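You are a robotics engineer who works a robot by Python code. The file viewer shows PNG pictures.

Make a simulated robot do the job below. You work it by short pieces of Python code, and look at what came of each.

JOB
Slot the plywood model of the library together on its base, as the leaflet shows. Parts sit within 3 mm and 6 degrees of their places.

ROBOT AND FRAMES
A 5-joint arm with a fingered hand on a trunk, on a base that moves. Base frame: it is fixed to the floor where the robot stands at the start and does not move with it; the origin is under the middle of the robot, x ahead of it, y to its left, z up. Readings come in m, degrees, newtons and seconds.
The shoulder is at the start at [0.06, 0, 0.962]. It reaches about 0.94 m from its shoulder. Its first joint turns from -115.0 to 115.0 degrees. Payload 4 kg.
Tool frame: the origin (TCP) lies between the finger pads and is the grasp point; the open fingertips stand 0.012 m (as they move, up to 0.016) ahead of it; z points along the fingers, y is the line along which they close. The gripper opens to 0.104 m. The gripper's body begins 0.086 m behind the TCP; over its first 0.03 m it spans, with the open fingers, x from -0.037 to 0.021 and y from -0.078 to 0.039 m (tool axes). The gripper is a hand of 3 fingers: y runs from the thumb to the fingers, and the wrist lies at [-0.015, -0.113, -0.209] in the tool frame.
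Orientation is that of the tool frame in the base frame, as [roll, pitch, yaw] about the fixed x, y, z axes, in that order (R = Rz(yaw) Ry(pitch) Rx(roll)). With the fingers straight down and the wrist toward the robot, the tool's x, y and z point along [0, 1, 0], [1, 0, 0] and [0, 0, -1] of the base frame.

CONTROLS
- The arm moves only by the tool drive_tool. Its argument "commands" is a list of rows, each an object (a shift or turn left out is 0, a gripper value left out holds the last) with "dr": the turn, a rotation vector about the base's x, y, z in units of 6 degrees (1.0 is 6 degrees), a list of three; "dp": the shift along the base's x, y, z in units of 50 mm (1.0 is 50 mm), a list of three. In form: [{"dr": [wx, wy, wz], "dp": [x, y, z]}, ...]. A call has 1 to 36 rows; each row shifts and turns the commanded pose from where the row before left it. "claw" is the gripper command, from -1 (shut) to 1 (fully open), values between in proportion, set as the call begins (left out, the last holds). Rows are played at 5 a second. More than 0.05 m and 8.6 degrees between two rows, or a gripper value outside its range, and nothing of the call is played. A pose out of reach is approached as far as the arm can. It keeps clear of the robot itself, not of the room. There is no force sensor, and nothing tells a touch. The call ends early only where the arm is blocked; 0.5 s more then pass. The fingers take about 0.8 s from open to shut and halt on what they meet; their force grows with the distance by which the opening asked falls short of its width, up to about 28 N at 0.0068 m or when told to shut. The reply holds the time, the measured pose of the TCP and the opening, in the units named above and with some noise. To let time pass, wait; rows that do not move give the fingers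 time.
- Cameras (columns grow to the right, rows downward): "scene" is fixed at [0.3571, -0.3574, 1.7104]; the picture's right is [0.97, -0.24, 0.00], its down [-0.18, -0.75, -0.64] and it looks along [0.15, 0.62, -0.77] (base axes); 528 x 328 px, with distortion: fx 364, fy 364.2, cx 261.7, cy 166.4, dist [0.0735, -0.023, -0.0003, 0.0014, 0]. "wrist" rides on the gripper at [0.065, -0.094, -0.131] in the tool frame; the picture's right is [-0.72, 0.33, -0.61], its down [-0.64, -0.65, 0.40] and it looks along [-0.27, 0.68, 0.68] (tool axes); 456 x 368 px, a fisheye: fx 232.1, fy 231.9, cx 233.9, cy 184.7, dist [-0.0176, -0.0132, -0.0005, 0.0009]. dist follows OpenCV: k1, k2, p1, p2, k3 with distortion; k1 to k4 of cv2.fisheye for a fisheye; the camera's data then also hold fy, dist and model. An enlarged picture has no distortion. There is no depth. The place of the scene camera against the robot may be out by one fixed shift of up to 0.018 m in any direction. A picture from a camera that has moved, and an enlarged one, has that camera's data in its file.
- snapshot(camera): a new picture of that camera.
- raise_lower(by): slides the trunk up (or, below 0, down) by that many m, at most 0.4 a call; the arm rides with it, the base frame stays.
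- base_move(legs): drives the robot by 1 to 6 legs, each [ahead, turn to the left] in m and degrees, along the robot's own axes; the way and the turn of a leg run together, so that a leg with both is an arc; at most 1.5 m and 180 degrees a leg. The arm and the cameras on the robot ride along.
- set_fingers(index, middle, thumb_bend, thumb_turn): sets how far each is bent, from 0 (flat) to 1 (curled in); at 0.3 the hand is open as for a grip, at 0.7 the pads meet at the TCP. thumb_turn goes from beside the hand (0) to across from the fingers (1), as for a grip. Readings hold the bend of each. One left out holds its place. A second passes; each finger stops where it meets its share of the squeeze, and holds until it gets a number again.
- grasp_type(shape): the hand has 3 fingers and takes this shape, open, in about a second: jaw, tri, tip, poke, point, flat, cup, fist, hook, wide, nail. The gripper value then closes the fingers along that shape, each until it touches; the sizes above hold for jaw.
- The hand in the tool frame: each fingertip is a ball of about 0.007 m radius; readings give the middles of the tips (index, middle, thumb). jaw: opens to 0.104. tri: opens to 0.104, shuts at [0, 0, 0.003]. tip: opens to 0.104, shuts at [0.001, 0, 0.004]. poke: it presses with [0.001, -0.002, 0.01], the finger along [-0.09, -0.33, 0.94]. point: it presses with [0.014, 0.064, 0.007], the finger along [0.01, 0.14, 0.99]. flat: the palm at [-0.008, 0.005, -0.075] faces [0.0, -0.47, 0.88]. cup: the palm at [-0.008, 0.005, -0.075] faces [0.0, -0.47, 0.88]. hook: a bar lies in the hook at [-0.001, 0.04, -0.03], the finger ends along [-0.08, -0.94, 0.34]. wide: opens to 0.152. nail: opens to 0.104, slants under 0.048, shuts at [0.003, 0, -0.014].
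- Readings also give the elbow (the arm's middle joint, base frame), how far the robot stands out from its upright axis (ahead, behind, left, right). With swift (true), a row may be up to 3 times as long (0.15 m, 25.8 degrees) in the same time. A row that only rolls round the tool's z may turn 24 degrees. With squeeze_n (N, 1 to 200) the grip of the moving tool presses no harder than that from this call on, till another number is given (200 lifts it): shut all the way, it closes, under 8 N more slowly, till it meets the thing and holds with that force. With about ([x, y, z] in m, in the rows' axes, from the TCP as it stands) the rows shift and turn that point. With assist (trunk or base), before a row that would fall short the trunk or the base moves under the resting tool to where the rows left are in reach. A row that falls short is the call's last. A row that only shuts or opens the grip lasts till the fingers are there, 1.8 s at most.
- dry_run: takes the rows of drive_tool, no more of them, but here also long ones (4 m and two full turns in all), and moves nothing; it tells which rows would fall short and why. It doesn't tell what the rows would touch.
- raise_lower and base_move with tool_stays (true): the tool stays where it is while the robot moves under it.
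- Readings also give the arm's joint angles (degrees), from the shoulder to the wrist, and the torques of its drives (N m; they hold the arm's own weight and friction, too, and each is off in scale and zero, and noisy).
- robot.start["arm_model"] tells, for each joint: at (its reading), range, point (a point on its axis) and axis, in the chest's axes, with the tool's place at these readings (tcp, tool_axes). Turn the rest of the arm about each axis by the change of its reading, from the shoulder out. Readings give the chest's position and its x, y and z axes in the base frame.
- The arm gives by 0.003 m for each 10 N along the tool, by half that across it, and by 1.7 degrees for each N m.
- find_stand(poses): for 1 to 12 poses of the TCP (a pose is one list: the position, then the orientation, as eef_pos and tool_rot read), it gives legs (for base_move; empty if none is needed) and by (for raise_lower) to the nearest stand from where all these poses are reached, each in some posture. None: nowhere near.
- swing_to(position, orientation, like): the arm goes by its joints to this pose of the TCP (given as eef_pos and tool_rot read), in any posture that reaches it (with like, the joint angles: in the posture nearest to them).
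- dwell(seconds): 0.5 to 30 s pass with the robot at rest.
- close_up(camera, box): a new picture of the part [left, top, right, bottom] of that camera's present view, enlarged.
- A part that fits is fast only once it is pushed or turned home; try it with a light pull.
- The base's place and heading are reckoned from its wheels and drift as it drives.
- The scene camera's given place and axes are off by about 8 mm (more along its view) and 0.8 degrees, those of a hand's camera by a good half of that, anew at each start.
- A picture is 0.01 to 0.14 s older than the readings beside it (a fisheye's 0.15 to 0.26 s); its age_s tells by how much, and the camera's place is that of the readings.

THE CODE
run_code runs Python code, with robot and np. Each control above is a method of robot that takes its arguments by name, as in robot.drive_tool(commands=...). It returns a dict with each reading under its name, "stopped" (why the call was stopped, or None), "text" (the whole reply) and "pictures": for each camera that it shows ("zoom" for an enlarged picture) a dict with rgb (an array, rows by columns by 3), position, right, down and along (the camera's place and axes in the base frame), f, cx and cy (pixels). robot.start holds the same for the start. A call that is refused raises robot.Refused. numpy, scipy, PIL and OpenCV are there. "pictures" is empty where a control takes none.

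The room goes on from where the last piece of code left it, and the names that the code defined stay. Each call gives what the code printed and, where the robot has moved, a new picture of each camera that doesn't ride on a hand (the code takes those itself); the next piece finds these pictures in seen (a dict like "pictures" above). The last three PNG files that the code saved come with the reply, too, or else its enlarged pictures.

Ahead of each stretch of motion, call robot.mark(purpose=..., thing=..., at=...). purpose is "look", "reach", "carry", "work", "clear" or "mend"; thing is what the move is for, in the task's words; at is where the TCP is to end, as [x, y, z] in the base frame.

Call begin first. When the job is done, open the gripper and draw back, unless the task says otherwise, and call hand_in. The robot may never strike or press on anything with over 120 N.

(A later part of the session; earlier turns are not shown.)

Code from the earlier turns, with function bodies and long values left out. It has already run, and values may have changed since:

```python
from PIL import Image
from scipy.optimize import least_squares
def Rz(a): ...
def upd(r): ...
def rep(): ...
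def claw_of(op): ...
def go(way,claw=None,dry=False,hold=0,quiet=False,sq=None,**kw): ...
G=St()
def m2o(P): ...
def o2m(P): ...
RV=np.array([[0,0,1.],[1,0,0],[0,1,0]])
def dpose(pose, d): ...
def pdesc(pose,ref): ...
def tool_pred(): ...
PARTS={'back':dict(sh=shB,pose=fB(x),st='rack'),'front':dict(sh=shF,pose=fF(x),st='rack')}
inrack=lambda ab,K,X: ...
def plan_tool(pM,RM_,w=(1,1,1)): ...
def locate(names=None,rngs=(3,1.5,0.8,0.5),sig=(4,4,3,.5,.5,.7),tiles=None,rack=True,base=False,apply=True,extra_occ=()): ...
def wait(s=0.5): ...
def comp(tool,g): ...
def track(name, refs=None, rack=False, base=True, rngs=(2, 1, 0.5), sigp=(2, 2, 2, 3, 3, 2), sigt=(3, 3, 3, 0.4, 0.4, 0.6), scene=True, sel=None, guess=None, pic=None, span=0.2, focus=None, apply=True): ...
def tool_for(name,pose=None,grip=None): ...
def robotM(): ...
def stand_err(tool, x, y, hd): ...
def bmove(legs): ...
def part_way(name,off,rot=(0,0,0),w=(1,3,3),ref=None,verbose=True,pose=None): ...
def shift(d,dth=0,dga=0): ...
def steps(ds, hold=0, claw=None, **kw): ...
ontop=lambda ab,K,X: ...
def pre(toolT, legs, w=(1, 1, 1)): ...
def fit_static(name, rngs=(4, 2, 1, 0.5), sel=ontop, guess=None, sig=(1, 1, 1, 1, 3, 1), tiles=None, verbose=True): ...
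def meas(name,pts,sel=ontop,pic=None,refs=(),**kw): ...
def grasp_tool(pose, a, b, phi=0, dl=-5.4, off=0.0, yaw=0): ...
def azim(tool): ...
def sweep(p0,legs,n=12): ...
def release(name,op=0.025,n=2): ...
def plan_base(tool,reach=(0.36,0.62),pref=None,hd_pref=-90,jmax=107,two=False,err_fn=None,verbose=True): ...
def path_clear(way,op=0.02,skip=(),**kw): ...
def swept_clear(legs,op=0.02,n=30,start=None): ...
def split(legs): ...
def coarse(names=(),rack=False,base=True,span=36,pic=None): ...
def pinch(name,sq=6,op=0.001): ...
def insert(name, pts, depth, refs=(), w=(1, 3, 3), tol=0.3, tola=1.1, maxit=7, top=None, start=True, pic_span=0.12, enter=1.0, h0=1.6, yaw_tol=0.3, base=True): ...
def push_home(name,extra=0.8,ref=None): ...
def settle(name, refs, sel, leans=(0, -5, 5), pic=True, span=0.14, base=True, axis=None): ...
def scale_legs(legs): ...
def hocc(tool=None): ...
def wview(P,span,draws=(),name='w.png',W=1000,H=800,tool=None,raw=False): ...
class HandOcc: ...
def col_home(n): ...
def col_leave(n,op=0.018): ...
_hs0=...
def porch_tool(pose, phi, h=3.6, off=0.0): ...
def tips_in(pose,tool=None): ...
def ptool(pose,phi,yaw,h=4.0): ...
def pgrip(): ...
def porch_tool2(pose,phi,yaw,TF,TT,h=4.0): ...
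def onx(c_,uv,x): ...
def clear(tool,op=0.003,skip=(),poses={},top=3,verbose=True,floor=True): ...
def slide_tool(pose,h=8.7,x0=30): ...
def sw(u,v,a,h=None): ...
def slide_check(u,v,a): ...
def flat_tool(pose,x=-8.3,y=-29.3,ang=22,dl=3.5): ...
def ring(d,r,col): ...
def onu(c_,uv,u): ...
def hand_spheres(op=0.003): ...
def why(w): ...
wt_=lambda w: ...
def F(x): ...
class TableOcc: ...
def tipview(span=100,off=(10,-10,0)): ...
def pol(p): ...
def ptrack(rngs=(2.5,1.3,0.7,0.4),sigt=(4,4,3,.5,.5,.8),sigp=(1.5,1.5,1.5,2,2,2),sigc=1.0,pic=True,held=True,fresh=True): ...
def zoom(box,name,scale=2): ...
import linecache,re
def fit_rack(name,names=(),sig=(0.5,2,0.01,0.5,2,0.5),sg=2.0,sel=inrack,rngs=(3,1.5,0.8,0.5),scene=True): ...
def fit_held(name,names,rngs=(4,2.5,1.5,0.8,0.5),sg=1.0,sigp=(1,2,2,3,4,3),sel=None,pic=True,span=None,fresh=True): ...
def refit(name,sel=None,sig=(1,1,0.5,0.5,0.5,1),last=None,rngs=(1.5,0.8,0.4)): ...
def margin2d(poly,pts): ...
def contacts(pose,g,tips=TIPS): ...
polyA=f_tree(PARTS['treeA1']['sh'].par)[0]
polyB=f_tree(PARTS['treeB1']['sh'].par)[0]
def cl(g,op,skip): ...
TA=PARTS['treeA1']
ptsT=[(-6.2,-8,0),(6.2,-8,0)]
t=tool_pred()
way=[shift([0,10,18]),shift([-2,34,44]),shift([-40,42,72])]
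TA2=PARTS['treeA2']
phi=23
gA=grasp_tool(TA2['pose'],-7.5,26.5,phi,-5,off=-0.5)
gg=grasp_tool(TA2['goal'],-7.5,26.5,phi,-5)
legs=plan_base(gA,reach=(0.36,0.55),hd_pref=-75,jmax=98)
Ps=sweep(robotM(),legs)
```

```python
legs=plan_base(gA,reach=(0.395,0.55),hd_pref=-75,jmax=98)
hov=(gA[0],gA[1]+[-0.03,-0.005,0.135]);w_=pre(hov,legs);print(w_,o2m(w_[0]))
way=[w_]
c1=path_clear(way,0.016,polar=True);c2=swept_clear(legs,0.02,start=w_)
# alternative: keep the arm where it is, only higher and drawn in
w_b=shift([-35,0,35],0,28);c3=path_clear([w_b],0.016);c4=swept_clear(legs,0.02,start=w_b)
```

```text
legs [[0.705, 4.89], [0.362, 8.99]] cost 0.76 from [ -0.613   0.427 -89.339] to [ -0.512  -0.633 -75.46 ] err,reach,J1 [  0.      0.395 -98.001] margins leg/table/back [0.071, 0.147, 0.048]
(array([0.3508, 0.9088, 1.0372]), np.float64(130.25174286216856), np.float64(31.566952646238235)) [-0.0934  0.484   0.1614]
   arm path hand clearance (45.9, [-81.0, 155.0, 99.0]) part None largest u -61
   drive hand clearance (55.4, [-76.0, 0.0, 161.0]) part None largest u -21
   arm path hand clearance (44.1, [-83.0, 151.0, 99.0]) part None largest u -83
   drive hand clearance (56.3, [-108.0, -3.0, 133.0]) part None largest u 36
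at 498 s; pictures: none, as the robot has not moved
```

```python
robot.mark(purpose='reach',thing='tree with tab',at=list(map(float,m2o(gA[1]))))
go([w_b],claw=claw_of(0.021),quiet=True);bmove(split(scale_legs(legs)))
print(stand_err(gA,*robotM()))
wh=plan_tool(gA[1]+[-0.003,0,0.085],gA[0])[0]
if path_clear([wh],0.021,polar=True)>15:
    go([wh],polar=True);wait()
    tool=coarse(['treeB1','treeA2','treeB2'],rack=True,base=False,span=36)
    tool=locate(['treeB1','treeA2','fence1','fence2','treeB2'],rngs=(2,1.3,0.8,0.5),extra_occ=hocc())
    print(stand_err(gA,*robotM()))
    c=wview((10,-440,40),200,draws=['treeA2','treeB1','treeB2'],name='w.png',W=900,H=700)
```

```text
base planned [ -0.5108  -0.6413 -75.4597] reckoned [ -0.5202  -0.6691 -76.6175]
t 506.2 p [ 0.5799 -0.3911  1.0058] dp(mm) [ 2.48 -1.61 -2.9 ] dR [-0.38  0.69  0.29] open 0.0196 J [-64.2, 2.5, 112.2, 16.5, -0.8] tq [0.0, -12.3, -8.48, -0.78, -0.09] chest [0.0214, -0.2758, 0.9628]
(np.float64(-4.100416463777947), np.float64(0.4190714204887721), np.float64(-103.25893163934597))
   arm path hand clearance (29.4, [6.0, -448.0, 111.0]) part None largest u 49
t 509.0 p [ 0.5301 -0.0123  0.9838] dp(mm) [ 2.87 -1.01 -3.36] dR [-0.94  0.16  0.36] open 0.0196 J [-101.9, 9.4, 109.3, 12.2, 32.1] tq [-0.45, -14.3, -8.05, -0.86, -0.08] chest [0.0214, -0.2757, 0.9628]
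coarse shift [-1.5  1.5  0. ] peak 6370 next 1180
treeB1:199/0.49 treeA2:233/0.25 treeB2:168/0.25 rack:917/0.68
tool moved vs prediction [-0.79  0.75 -0.16 -0.74 -0.34  0.03] sd [0.05 0.04 0.06 0.03 0.03 0.02] 
 tool in M [   3.65 -445.3   111.22] rot [23.7  -6.56  1.09]
treeB1:192/1.13 treeA2:209/0.23 fence1:191/0.23 fence2:195/0.30 treeB2:101/1.74 rack:834/0.50
tool moved vs prediction [-0.55  0.08  0.8  -0.09 -0.03 -0.08] sd [0.06 0.04 0.04 0.02 0.04 0.01] 
 tool in M [   3.1  -445.22  112.02] rot [23.6  -6.6   1.02]
(np.float64(-2.4075545018102815), np.float64(0.4205410594703479), np.float64(-102.38981088629924))
at 509 s; pictures: scene, w.png
```

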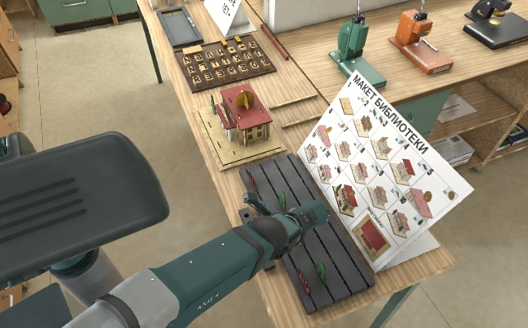

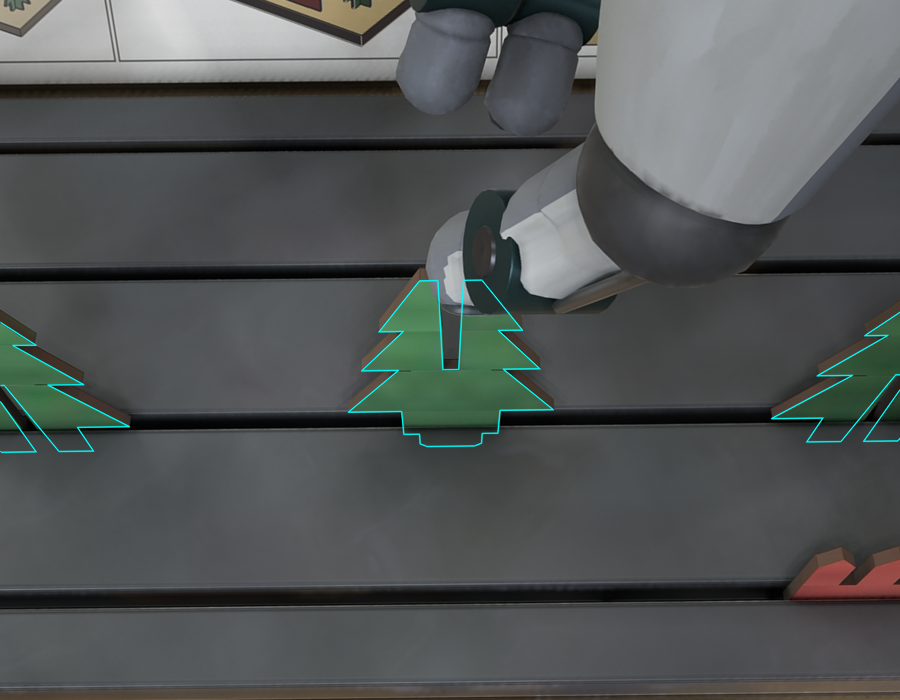

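```python
tool=locate(['treeB1','treeA2','treeB2'],rngs=(2,1.3,0.8,0.5),extra_occ=hocc())
fit_rack('treeA2',sig=(0.3,0.5,0.3,0.3,1,0.3),scene=False)
def lean_for(name,a,b,f0,dl=-5,off=-0.5):
    Pp=PARTS[name];f=least_squares(lambda f:stand_err(grasp_tool(Pp['pose'],a,b,f[0],dl,off),*robotM())[0],[float(f0)]).x[0];Pp['phi']=f;return f,grasp_tool(Pp['pose'],a,b,f,dl,off)
phi,gA=lean_for('treeA2',-7,27,23);print(phi,stand_err(gA,*robotM()),margin2d(polyA,contacts(TA2['pose'],gA)).round(1))
w2_,e=plan_tool(gA[1],gA[0],(1,2,3));print(e)
way=[(w2_[0]+Rz(G.a)@[-0.002,0,0.05],w2_[1],w2_[2]),w2_]
if path_clear(way,0.020,blend=0.01)>3:
    go(way,v=0.022,blend=0.01,quiet=True);wait()
    tool=locate(['treeA2','treeB1','treeB2'],extra_occ=hocc());print((tool[1]-gA[1])*1000,tips_in(TA2['pose']))
    c=wview((10,-440,30),110,draws=['treeA2'],name='w.png',W=800,H=600)
```

```text
treeB1:190/0.38 treeA2:210/0.15 treeB2:168/0.22 rack:842/0.62
tool moved vs prediction [ 0.51 -0.03 -0.83  0.06 -0.01  0.07] sd [0.06 0.05 0.06 0.03 0.04 0.02] 
 tool in M [   3.61 -445.26  111.19] rot [23.67 -6.6   1.09]
w:213/0.16
treeA2 moved [-0.05 -0.06  0.06  0.02 -0.   -0.05] {} [0.14 0.08 0.25 0.09 0.11 0.14] at [  10.46 -440.14   -0.02   -0.05   -2.34   -0.01]
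25.27867204836932 (np.float64(-1.1084466677857563e-12), np.float64(0.41744393450361594), np.float64(-101.67771490449331)) [ 9.   5.4 11.7]
[0.0137 0.0016 0.0019]
   arm path hand clearance (7.9, [9.0, -447.0, 27.0]) part None largest u 9
treeA2:230/0.27 treeB1:193/0.37 treeB2:98/0.59 rack:631/1.38
tool moved vs prediction [ 0.19 -1.86 -0.21  0.17  0.13 -0.21] sd [0.03 0.01 0.04 0.02 0.05 0.02] 
 tool in M [   9.05 -448.98   26.73] rot [25.41 -7.13 -0.83]
[ 0.1911 -1.857  -0.2116] [[ -2.5  26.4  16.6]
 [-17.4  19.9  17.2]
 [ -6.4  22.9 -17.4]]
at 512 s; pictures: scene, w.png
```

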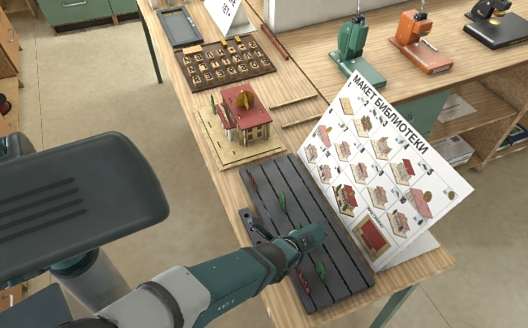

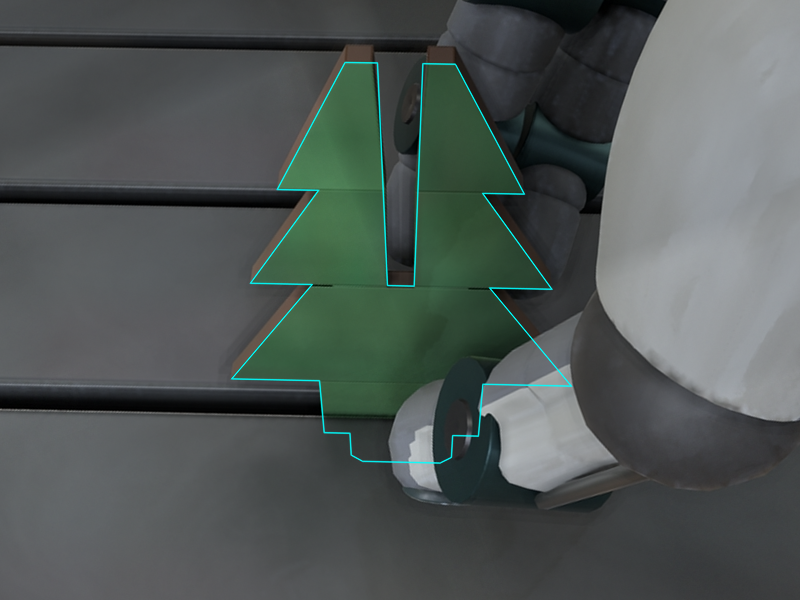

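```python
pinch('treeA2',sq=6);TA2['ref']=(0,-8,0)
robot.mark(purpose='carry',thing='tree with tab',at=list(map(float,m2o(tool_for('treeA2')[1]))))
steps([[-0.1,0,3],[-0.3,0,9],[-0.7,0,18],[-2,0,31],[-6,0,46],[-13,0,59],[-19,0,65]]);rep()
wait()
tool=locate(['treeB1','treeB2'],extra_occ=[(TA2['sh'],comp(tool_pred(),TA2['grip']))]+hocc())
fit_held('treeA2',[],rngs=(3,2,1.2,0.7,0.4))
T_=tool_for('treeA2');print(azim(T_));clear(T_,0.003,skip=['treeA2']);clear((T_[0],T_[1]+[0,0,0.012]),0.003,skip=['treeA2'])
legs=plan_base(T_,reach=(0.36,0.55),hd_pref=-75,jmax=101)
hov=tool_for('treeA2',dpose(TA2['goal'],[-60,-30,58,0,0,0]));w_=pre(hov,legs)
c1=path_clear([w_],0.003);c2=swept_clear(legs,0.003,start=w_)
```

```text
pinched 0.0002 [0.7, 0.7, 0.69, 1.0] [[0.0064, 0.0048, 0.0052], [-0.0113, 0.0057, 0.0035], [-0.0003, -0.008, 0.003]]
t 515.5 p [ 0.5177 -0.0156  0.9646] dp(mm) [ 4.02 -1.25 -3.3 ] dR [-0.73  0.21  0.19] open 0.0002 J [-102.2, 8.5, 114.6, 6.7, 34.1] tq [-0.37, -13.98, -8.31, -0.69, -0.09] chest [0.0214, -0.2757, 0.9628]
treeB1:194/0.36 treeB2:173/0.28 rack:774/0.62
tool moved vs prediction [ 0.22  1.33  0.2   0.02 -0.27  0.13] sd [0.05 0.12 0.06 0.05 0.04 0.04] 
 tool in M [  -9.72 -447.64   91.93] rot [25.5  -7.18  0.14]
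w:237/0.20 s:56/0.12
treeA2 moved [-0.23 -0.33 -0.27 -0.52 -0.43  0.94] {} [0.15 0.03 0.14 0.04 0.08 0.17]
grip: rot about pinch,side,along [-0.6   5.    1.33] TCP in part [-8.54 27.04 -0.06] 0.0002 [0.7, 0.7, 0.69, 1.0] [[0.0054, 0.0054, 0.0047], [-0.0113, 0.0057, 0.0035], [-0.0003, -0.008, 0.003]]
(np.float64(24.95703507743362), np.float64(47.5616920740636))
  clearance [(12.3, 'base', 'middle0'), (14.9, 'roof', 'index2'), (18.0, 'front', 'index1')]
  clearance [(10.5, 'roof', 'index1'), (18.0, 'front', 'index1'), (21.7, 'sideR', 'index0')]
legs [[-0.331, 1.191]] cost 0.02 from [ -0.522  -0.667 -76.679] to [ -0.602  -0.345 -75.488] err,reach,J1 [   0.       0.456 -101.   ] margins leg/table/back [0.088, 0.166, 0.058]
   arm path hand clearance (50.7, [-19.0, -469.0, 85.0]) part (56.2, 'fence2', [-19.0, -469.0, 85.0]) largest u -11
   drive hand clearance (32.8, [-52.0, -336.0, 85.0]) part (34.3, 'fence1', [-66.0, -280.0, 85.0]) largest u -22
at 516 s; pictures: scene, t.png
```

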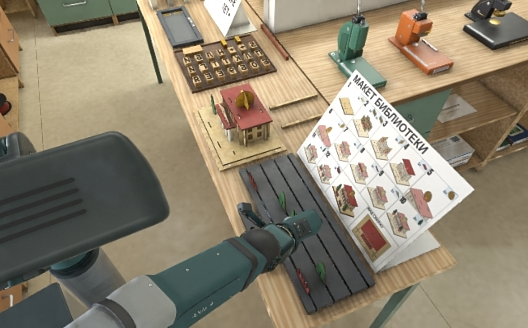

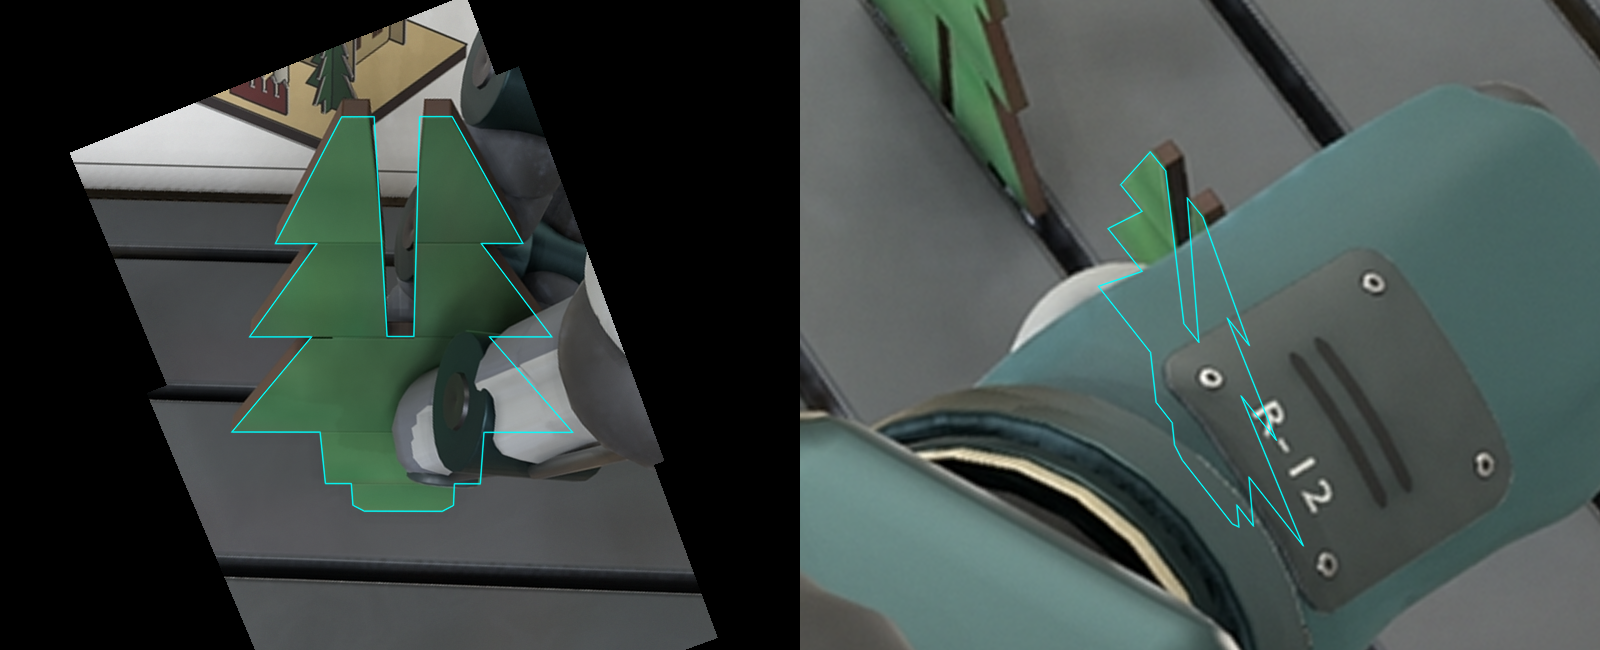

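```python
if swept_clear(legs,0.003)>15:
    bmove(split(scale_legs(legs)))
    tool=coarse(['roof','porch'],span=21)
    fit_held('treeA2',[],rngs=(3,2,1.2,0.7,0.4),sigp=(1,1,1,2,3,3))
    print('stand',stand_err(tool_for('treeA2'),*robotM()));part_way('treeA2',[0,0,10])
```

```text
drive hand clearance (27.6, [-37.0, -337.0, 92.0]) part (28.7, 'fence1', [-51.0, -281.0, 92.0]) largest u -12
base planned [ -0.6009  -0.3498 -75.4876] reckoned [ -0.6004  -0.3511 -75.5484]
t 518.5 p [0.4075 0.302  0.9651] dp(mm) [ 3.37 -1.01 -2.8 ] dR [-0.73  0.19  0.16] open 0.0002 J [-102.3, 8.5, 114.7, 6.7, 34.1] tq [-0.18, -13.75, -8.19, -0.81, -0.08] chest [-0.083, 0.032, 0.964]
coarse shift [-1.5  0.   0. ] peak 8358 next 5244
roof:380/0.15 porch:192/0.24 base:351/0.11
tool moved vs prediction [ 0.8   0.66 -0.61  0.02  0.21  0.2 ] sd [0.05 0.04 0.06 0.02 0.02 0.02] 
 tool in M [ -92.81 -121.51   91.32] rot [25.6  -6.66  1.39]
w:240/0.21 s:44/0.36
treeA2 moved [-0.12 -0.03  0.14 -0.   -0.06 -0.03] {} [0.2  0.03 0.2  0.03 0.11 0.15]
grip: rot about pinch,side,along [-0.61  4.93  1.33] TCP in part [-8.52 26.9   0.06] 0.0002 [0.7, 0.7, 0.69, 1.0] [[0.0054, 0.0054, 0.0047], [-0.0113, 0.0057, 0.0035], [-0.0003, -0.008, 0.003]]
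stand (np.float64(-0.9606333017305388), np.float64(0.4572253171600001), np.float64(-101.78957453849551))
plan: off [0, 0, 10] orientation left over [0.68 0.04 0.09] th,ga 131.49 37.91
at 518 s; pictures: scene, t.png
```

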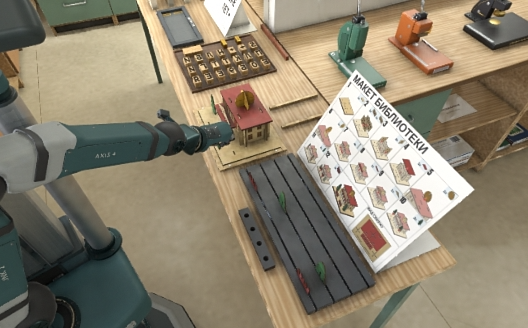

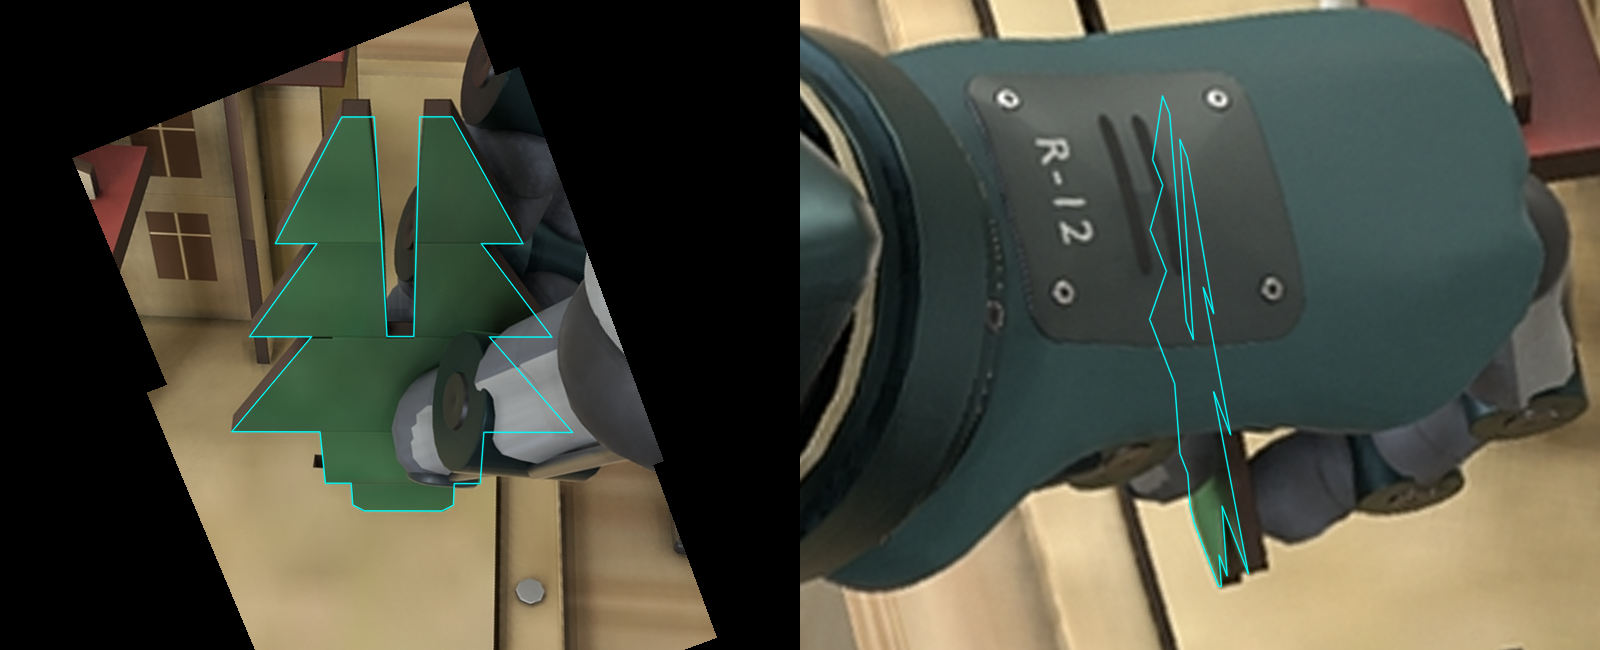

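```python
way=[part_way('treeA2',[-20,-7,24],verbose=False),part_way('treeA2',[-2,-1,14],verbose=False),part_way('treeA2',[0,0,8+2.4])]
if path_clear(way,0.003,blend=0.008)>2.5:
    go(way,v=0.022,blend=0.008,quiet=True)
    ok=insert('treeA2',ptsT,8,refs=['porch','roof'],start=False,maxit=4,tola=0.9,pic_span=0.07);print(ok)
```

```text
plan: off [0, 0, 10.4] orientation left over [0.68 0.04 0.09] th,ga 131.49 37.91
   arm path hand clearance (11.9, [-43.0, -107.0, 37.0]) part (23.1, 'porch', [-46.0, -108.0, 40.0]) largest u -43
w:222/0.22 s:33/0.32 porch:191/0.20 roof:362/0.17 base:151/0.48
tool vs pred [-0.01 -0.08  0.09  0.07 -0.13  0.02]  part vs pred [-0.11 -0.24  0.05  0.25  0.34  0.98] sd [0.18 0.03 0.2  0.04 0.12 0.18]
tool M [ -42.91 -107.05   37.28] rot [26.63 -4.61 -2.3 ] | part [-0.37 -0.26 10.59  1.    0.26  1.08] (from goal)
>> it 0 across [-0.29 -0.52] along -0.12 height [2.48 2.7 ]
w:208/0.23 s:16/0.63 porch:190/0.13 roof:355/0.18 base:136/0.30
tool vs pred [-0.33  0.61 -0.39  0.02  0.02  0.04]  part vs pred [-0.17 -0.02  0.23 -0.04 -0.06  0.05] sd [0.21 0.03 0.22 0.04 0.14 0.22]
tool M [ -42.9  -106.35   35.31] rot [26.66 -4.59 -2.27] | part [-0.51  0.42  8.84  0.99  0.22  1.17] (from goal)
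>> it 1 across [-0.42 -0.67] along 0.56 height [0.74 0.95]
w:223/0.26 s:15/0.25 porch:190/0.12 roof:356/0.13 base:140/0.30
tool vs pred [-0.44  0.45 -0.14  0.04 -0.01  0.09]  part vs pred [ 0.17  0.01 -0.23 -0.08  0.16 -0.03] sd [0.19 0.03 0.2  0.04 0.13 0.2 ]
tool M [ -42.87 -106.36   35.32] rot [26.7  -4.59 -2.24] | part [-0.39  0.39  8.62  0.95  0.37  1.17] (from goal)
>> it 2 across [-0.32 -0.57] along 0.52 height [0.52 0.73]
w:223/0.23 s:31/0.27 porch:190/0.17 roof:357/0.19 base:152/0.40
tool vs pred [ 0.38 -0.84  0.47 -0.09 -0.03 -0.05]  part vs pred [-0.05 -0.    0.11  0.09 -0.13  0.14] sd [0.18 0.03 0.2  0.04 0.11 0.17]
tool M [ -42.12 -107.65   36.17] rot [26.61 -4.64 -2.32] | part [ 0.38 -0.89  9.58  0.96  0.21  1.22] (from goal)
>> it 3 across [0.48 0.22] along -0.76 height [1.48 1.68]
False
at 524 s; pictures: scene, t.png
```

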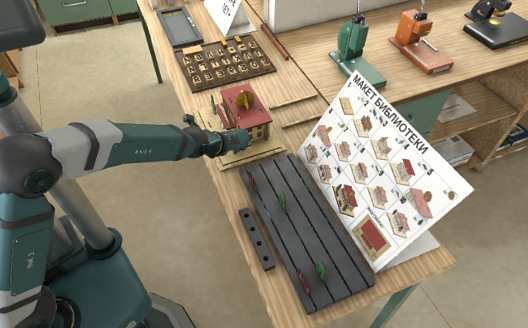

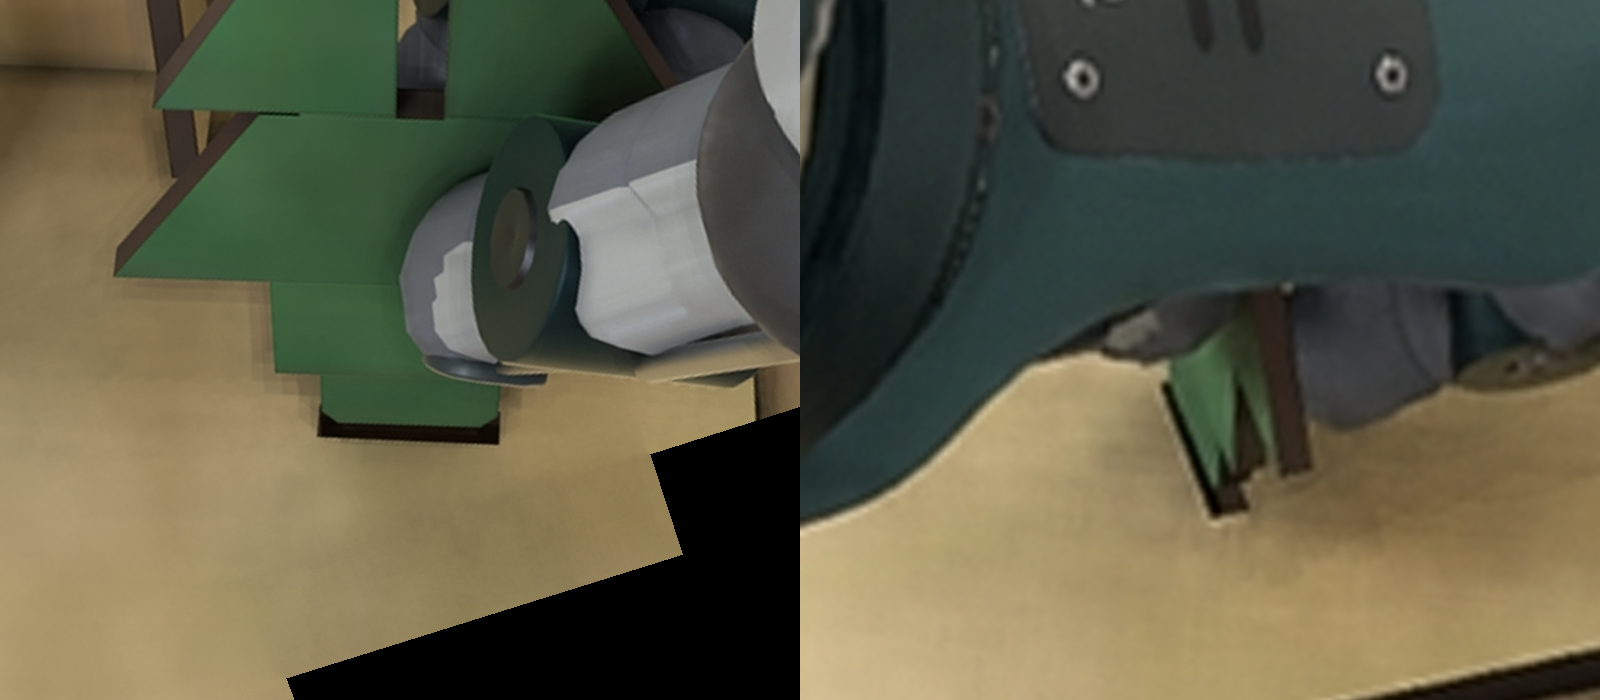

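```python
d=meas('treeA2',ptsT,refs=['porch','roof'],pic='raw',span=0.07,focus=TA2['goal'][1]+[0,0,0.012],rngs=(2,1.3,0.7,0.4))
e=d.mean(0)
if abs(e[0])<0.7 and abs(e[1])<1.2:
    h=e[2]-8;steps([[-e[0],-0.7*e[1],-h*0.6],[-e[0],-0.7*e[1],-h-0.6],[-0.8*e[0],-0.7*e[1],-h-2.2]])
    d=meas('treeA2',ptsT,refs=['porch','roof'],pic='raw',span=0.07,focus=TA2['goal'][1]+[0,0,0.012],rngs=(2,1.3,0.7,0.4))
```

```text
w:211/0.21 s:21/0.45 porch:190/0.15 roof:357/0.21 base:151/0.46
tool vs pred [ 0.28  0.13 -0.3   0.02  0.01 -0.04]  part vs pred [-0.06 -0.03  0.01 -0.04  0.05 -0.13] sd [0.2  0.03 0.21 0.04 0.14 0.22]
tool M [ -42.13 -106.87   35.29] rot [26.63 -4.62 -2.3 ] | part [ 0.29 -0.16  8.71  0.94  0.27  1.11] (from goal)
  offsets from goal at [(-6.2, -8, 0), (6.2, -8, 0)] : [[0.37, -0.02, 8.61], [0.13, -0.03, 8.81]]
w:222/0.25 s:18/0.25 porch:190/0.16 roof:352/0.18 base:149/0.50
tool vs pred [ 0.46 -0.03  0.11 -0.01 -0.01 -0.03]  part vs pred [ 0.22  0.03 -0.11 -0.38  1.02  0.39] sd [0.18 0.03 0.19 0.04 0.14 0.21]
tool M [ -41.87 -106.88   32.49] rot [26.62 -4.63 -2.32] | part [ 0.24 -0.33  5.76  0.57  1.29  1.47] (from goal)
  offsets from goal at [(-6.2, -8, 0), (6.2, -8, 0)] : [[0.22, -0.25, 5.7], [-0.1, -0.25, 5.82]]
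at 526 s; pictures: scene, t.png
```

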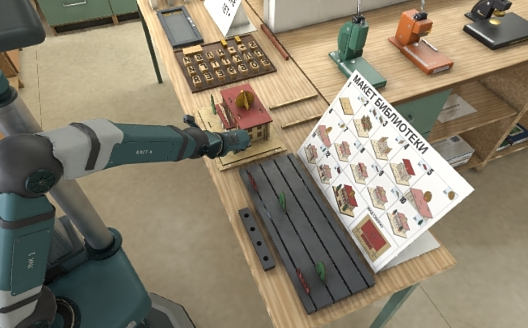

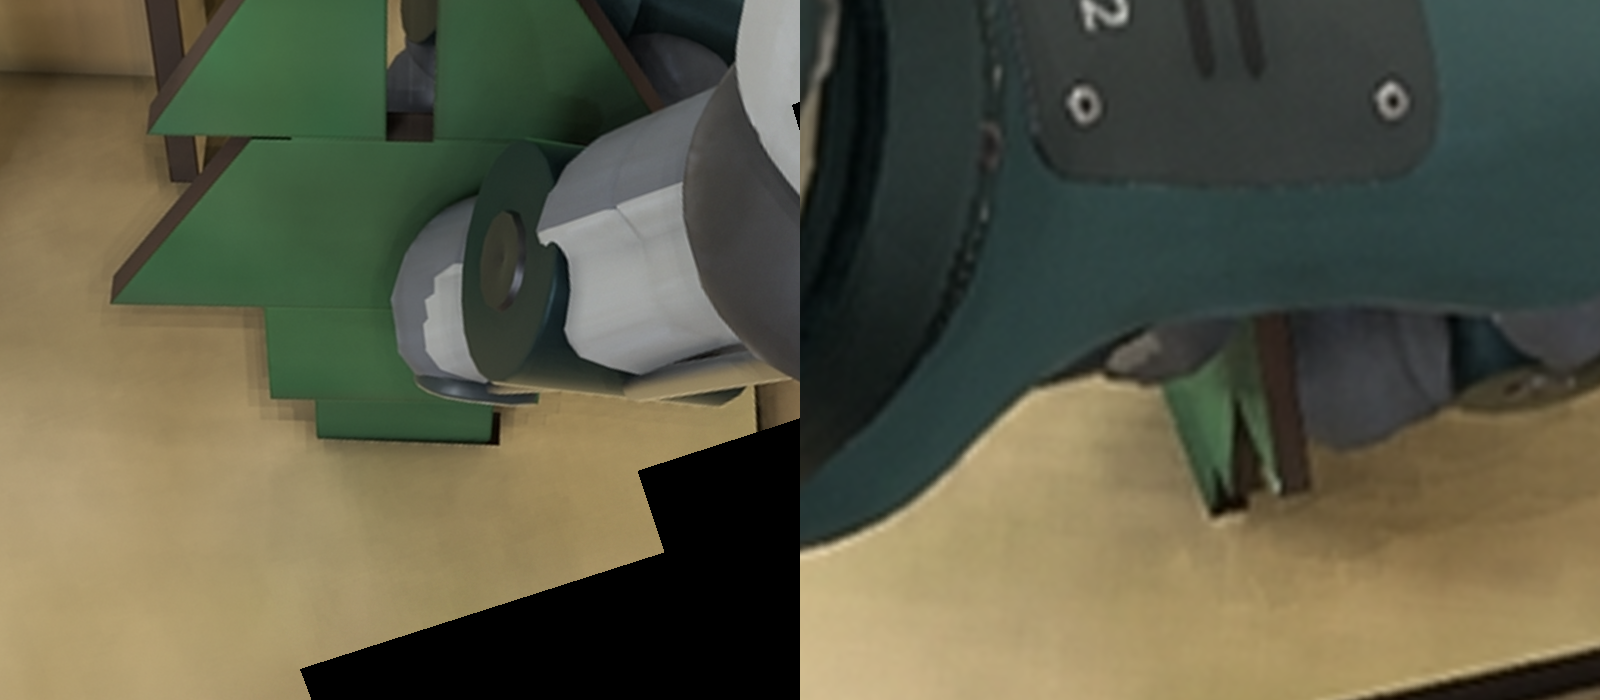

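```python
steps([[-0.3,-0.1,-2.3],[-0.6,-0.1,-4.6],[-0.8,-0.1,-6.7]],hold=1)
d=meas('treeA2',ptsT,refs=['porch','roof'],pic='raw',span=0.07,focus=TA2['goal'][1]+[0,0,0.012],rngs=(2,1.3,0.7,0.4))
```

```text
w:196/0.22 s:3/0.74 porch:189/0.10 roof:349/0.24 base:135/0.30
tool vs pred [-0.02  0.28  0.81  0.02  0.02  0.02]  part vs pred [-0.56  0.14  0.29 -0.75 -0.89 -1.66] sd [0.31 0.05 0.28 0.04 0.16 0.34]
tool M [ -42.7  -106.71   26.6 ] rot [26.64 -4.59 -2.27] | part [-0.5  -0.33  0.04 -0.16  0.43 -0.14] (from goal)
  offsets from goal at [(-6.2, -8, 0), (6.2, -8, 0)] : [[-0.58, -0.36, 0.06], [-0.55, -0.36, 0.03]]
at 528 s; pictures: scene, t.png
```

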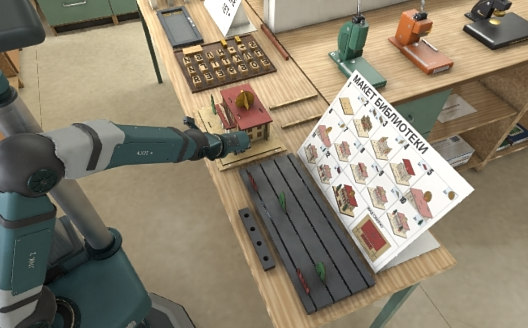

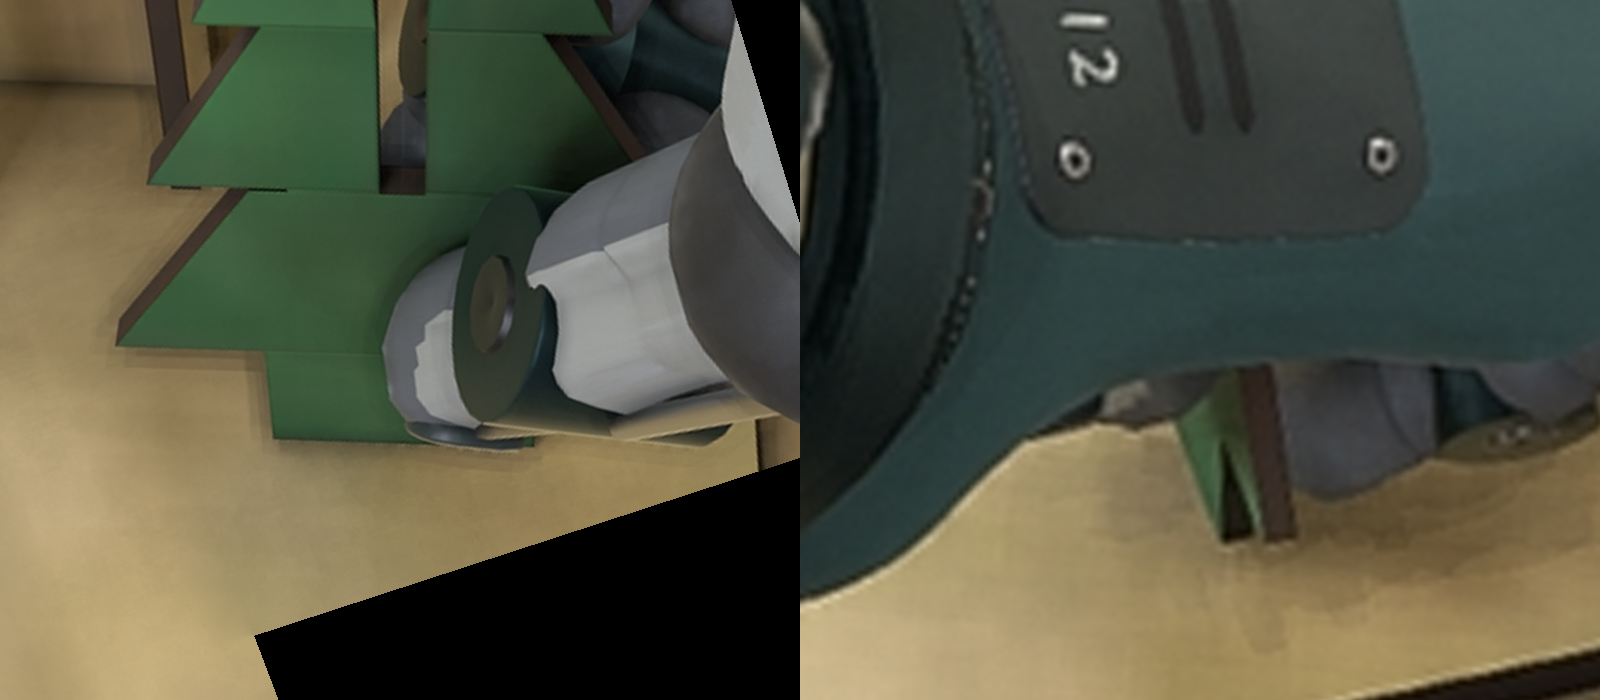

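```python
release('tree with tab',op=0.016,n=2);TA2['st']='placed';TA2['pose']=TA2['goal']
way=[shift([0,-11,18]),shift([-1,-36,46]),shift([-8,-62,88])]
if path_clear(way,0.015,blend=0.012)>2:
    go(way,v=0.028,blend=0.012);wait()
    settle('treeA2',['porch','roof'],ontop,leans=(0,-3,3),pic=False)
    c=wview((-43,-98,35),140,draws=['treeA2'],name='w.png',W=800,H=700)
```

```text
arm path hand clearance (5.9, [-43.0, -114.0, 39.0]) part None largest u -43
t 530.7 p [0.4525 0.2577 0.9847] dp(mm) [ 2.92 -1.13 -5.85] dR [-0.5   0.22  0.35] open 0.015 J [-96.3, 9.8, 108.5, 13.7, 37.4] tq [0.06, -14.62, -8.84, -0.72, -0.14] chest [-0.083, 0.0322, 0.964]
porch:199/0.17 roof:394/0.13 base:384/0.11
tool moved vs prediction [-0.67  0.06 -1.61  0.03  0.28 -0.03] sd [0.06 0.03 0.08 0.02 0.02 0.01] 
 tool in M [ -51.37 -168.64  112.99] rot [26.41 -5.57 -7.35]
treeA2 scores [149, 149, 149] from goal [-0.06 -0.41 -0.34 -0.03  0.25  0.16]
at 531 s; pictures: scene, w.png
```

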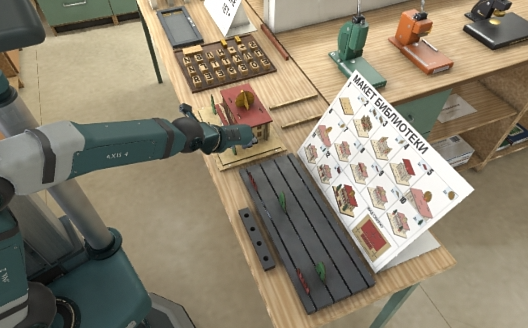

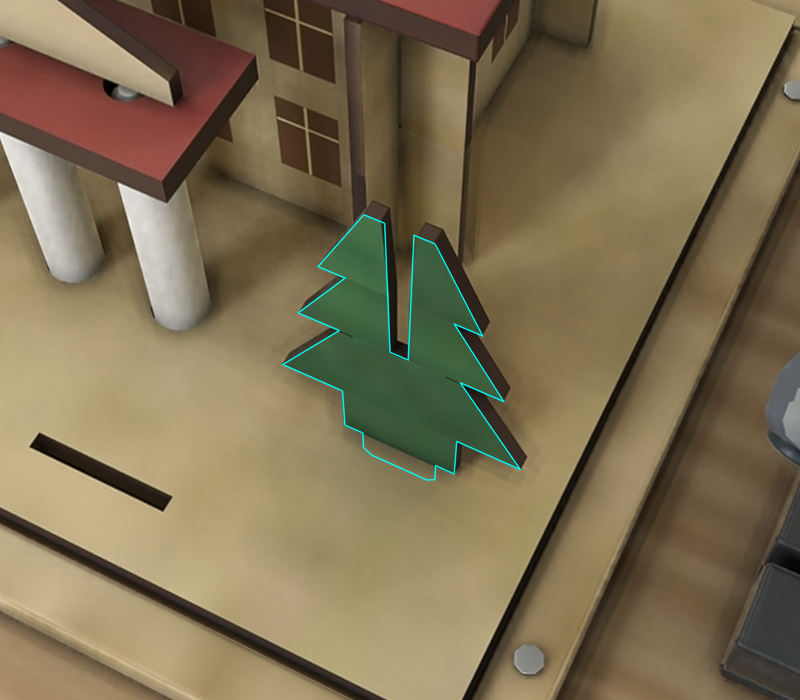

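```python
TB=PARTS['treeB1'];TB2=PARTS['treeB2']
gB=grasp_tool(TB['pose'],-12,41,32,-5)
print(clear(tool_pred(),0.104))
robot.mark(purpose='reach',thing='crosswise tree',at=list(map(float,m2o(gB[1]))))
r=upd(robot.grasp_type(shape='tip'));print(r['text'])
w=robot.snapshot(camera='wrist')['pictures']['wrist'];Image.fromarray(w['rgb']).resize((912,736)).save('w.png')
```

```text
clearance [(72.8, 'roof', 'index0'), (81.0, 'front', 'index0'), (83.7, 'fence1', 'middle0')]
72.8
time: 532.1
eef_pos: [0.4524, 0.2576, 0.9849]
tool_rot: [175.5, -26.9, 88.6]
opening: 0.0987
shape: tip
bend: [0.31, 0.91, 0.33, 0.98]
fingertips: [[0.0, 0.0577, 0.0022], [-0.0086, -0.003, -0.0447], [-0.0002, -0.0578, 0.0015]]
joint angles: [-96.3, 9.8, 0.0, 108.4, 0.0, 13.7, 37.4]
joint torques: [-0.17, -14.26, -1.28, -8.4, 0.05, -0.76, -0.12]
elbow: [0.0226, 0.0147, 1.2882]
trunk travel left (down, up): [-0.477, 0.513]
robot x, y, heading: [-0.0857, 0.0328, -70.5]
stands out: [0.286, 0.286, 0.646, 0.326]
chest position: [-0.083, 0.0322, 0.964]
chest axes: [[0.3301, -0.9439, 0.0], [0.9439, 0.3301, -0.0002], [0.0002, 0.0001, 1.0]]
at 532 s; pictures: scene, w.png
```

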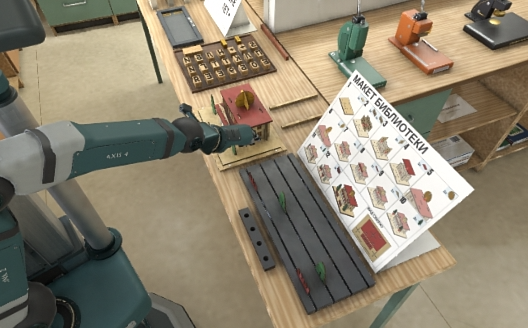

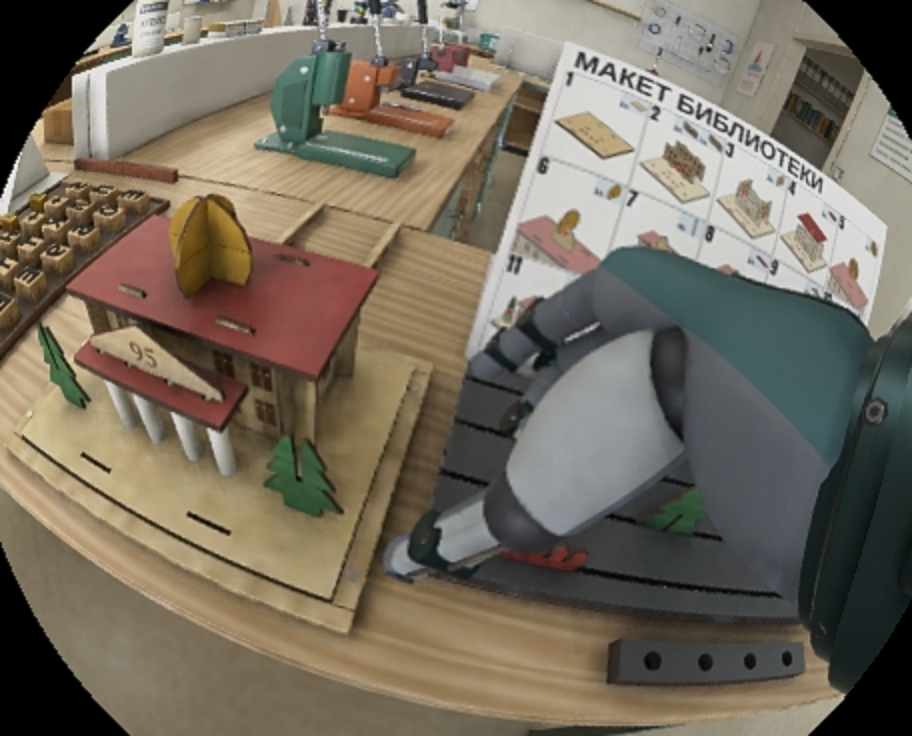

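```python
_hs_jaw=_hs0
HT=dict(pip=(-13,29,-30),dip=(-10,2,-24))
def _hs_tip(op=0.003):
    e=(op*1000-21)/2;Sp,nm=_hs_jaw(op);k=[not n.startswith(('index','middle')) for n in nm];out=[Sp[k]];nm=[n for n,q in zip(nm,k) if q]
    ch={'index':[(0.8,18.4+e,3.8,7.2),(2.5,27.8+.75*e,-9.7-.15*e,7.5),(5.5,35.3+.45*e,-34.1-.1*e,8.2),(10,28,-78,10)],
        'middle':[(-8.6,-3,-44.7,7.2),(*HT['dip'],7.6),(*HT['pip'],8.4),(-20,32,-78,10)]}
    for k,c in ch.items():
        c=np.array(c,float)
        for i,(a,b) in enumerate(zip(c[:-1],c[1:])):
            n=int(np.linalg.norm(b[:3]-a[:3])/3)+2;out.append(a+(b-a)*np.linspace(0,1,n)[:,None]);nm+=['%s%d'%(k,i)]*n
    return np.vstack(out),nm
_hs0=_hs_tip
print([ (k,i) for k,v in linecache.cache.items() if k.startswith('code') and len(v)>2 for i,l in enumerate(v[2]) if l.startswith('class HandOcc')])
k,i=[(k,i) for k,v in linecache.cache.items() if k.startswith('code') and len(v)>2 for i,l in enumerate(v[2]) if l.startswith('class HandOcc')][-1];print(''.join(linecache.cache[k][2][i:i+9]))
TIPS2=np.array([[0.8,8.3,3.8],[0,-8.3,3.1]])/1000
for n in('treeB1','treeB2'):
  for a,b,phi in((-12.5,43.5,32),(-13.5,43.5,32),(-14.5,23.5,32),(-13,43.5,40)):
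    g=grasp_tool(PARTS[n]['pose'],a,b,phi,-5);gg=grasp_tool(PARTS[n]['goal'],a,b,phi,-5)
    print(n,a,b,phi,contacts(PARTS[n]['pose'],g,TIPS2).round(1).tolist(),margin2d(polyB,contacts(PARTS[n]['pose'],g,TIPS2)).round(1),np.round(azim(g),1),np.round(azim(gg),1));clear(g,0.02);clear(gg,0.012,skip=[n]);clear((gg[0],gg[1]+[0,0,0.02]),0.003,skip=[n])
```

```text
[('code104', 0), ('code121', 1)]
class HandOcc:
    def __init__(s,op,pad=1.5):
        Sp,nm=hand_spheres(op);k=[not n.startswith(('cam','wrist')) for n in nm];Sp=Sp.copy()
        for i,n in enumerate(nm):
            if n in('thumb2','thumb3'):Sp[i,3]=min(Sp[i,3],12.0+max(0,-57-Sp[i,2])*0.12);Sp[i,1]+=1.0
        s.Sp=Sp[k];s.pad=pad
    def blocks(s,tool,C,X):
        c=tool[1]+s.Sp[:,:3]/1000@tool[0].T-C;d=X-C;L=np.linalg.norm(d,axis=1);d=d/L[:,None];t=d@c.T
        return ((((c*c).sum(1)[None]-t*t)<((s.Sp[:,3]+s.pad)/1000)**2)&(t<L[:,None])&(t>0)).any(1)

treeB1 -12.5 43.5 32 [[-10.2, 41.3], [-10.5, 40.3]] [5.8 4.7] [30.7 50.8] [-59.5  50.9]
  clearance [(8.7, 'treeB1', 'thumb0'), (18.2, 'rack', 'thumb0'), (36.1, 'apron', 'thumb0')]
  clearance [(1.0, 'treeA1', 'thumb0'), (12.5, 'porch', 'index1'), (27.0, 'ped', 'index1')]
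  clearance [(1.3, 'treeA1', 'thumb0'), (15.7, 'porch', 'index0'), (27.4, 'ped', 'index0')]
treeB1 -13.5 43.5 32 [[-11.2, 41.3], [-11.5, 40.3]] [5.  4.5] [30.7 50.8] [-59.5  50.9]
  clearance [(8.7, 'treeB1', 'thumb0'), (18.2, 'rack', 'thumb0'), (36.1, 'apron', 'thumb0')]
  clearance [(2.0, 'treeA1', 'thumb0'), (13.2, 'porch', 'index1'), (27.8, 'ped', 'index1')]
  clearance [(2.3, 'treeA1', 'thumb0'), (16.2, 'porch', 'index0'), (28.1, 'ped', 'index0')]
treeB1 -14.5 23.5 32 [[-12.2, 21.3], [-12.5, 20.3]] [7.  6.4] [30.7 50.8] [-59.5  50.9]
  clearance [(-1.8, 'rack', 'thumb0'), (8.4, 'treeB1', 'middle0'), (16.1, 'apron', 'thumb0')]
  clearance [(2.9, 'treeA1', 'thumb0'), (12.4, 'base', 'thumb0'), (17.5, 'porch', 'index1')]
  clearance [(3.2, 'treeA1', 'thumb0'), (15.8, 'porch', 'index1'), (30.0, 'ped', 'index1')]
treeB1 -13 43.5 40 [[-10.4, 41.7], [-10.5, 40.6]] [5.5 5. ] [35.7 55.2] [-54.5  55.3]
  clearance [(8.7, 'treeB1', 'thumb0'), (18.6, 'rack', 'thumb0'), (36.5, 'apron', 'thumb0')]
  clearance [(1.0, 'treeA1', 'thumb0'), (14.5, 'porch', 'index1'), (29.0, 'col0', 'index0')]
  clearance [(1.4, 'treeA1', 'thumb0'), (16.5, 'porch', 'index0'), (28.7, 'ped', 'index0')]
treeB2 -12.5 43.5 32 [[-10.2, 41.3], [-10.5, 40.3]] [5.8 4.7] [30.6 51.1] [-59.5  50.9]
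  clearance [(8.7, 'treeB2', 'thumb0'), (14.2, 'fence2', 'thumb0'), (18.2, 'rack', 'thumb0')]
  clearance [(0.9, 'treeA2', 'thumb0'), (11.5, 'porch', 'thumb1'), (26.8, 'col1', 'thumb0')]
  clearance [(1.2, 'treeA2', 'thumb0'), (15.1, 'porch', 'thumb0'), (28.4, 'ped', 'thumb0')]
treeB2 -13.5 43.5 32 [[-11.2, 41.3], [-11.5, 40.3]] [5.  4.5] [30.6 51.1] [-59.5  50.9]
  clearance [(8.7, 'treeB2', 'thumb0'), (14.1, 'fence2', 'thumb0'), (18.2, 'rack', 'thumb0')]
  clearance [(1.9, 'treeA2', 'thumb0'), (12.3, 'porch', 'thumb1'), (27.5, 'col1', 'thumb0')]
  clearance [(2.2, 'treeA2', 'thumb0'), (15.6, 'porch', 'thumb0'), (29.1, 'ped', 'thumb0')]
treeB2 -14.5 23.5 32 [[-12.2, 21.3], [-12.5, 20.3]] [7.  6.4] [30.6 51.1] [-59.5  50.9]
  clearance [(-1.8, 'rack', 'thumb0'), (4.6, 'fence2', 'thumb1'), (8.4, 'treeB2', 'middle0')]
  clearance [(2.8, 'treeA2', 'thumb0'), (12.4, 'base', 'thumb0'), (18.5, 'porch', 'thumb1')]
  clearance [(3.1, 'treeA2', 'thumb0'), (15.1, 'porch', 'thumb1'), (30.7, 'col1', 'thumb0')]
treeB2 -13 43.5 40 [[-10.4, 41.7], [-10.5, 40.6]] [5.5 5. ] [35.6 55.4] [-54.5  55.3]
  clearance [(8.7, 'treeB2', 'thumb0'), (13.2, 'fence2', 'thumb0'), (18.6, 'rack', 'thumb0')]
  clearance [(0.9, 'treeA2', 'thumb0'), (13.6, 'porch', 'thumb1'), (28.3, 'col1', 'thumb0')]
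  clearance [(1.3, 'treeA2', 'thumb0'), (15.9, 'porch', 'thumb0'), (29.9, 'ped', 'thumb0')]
at 532 s; pictures: none, as the robot has not moved
```

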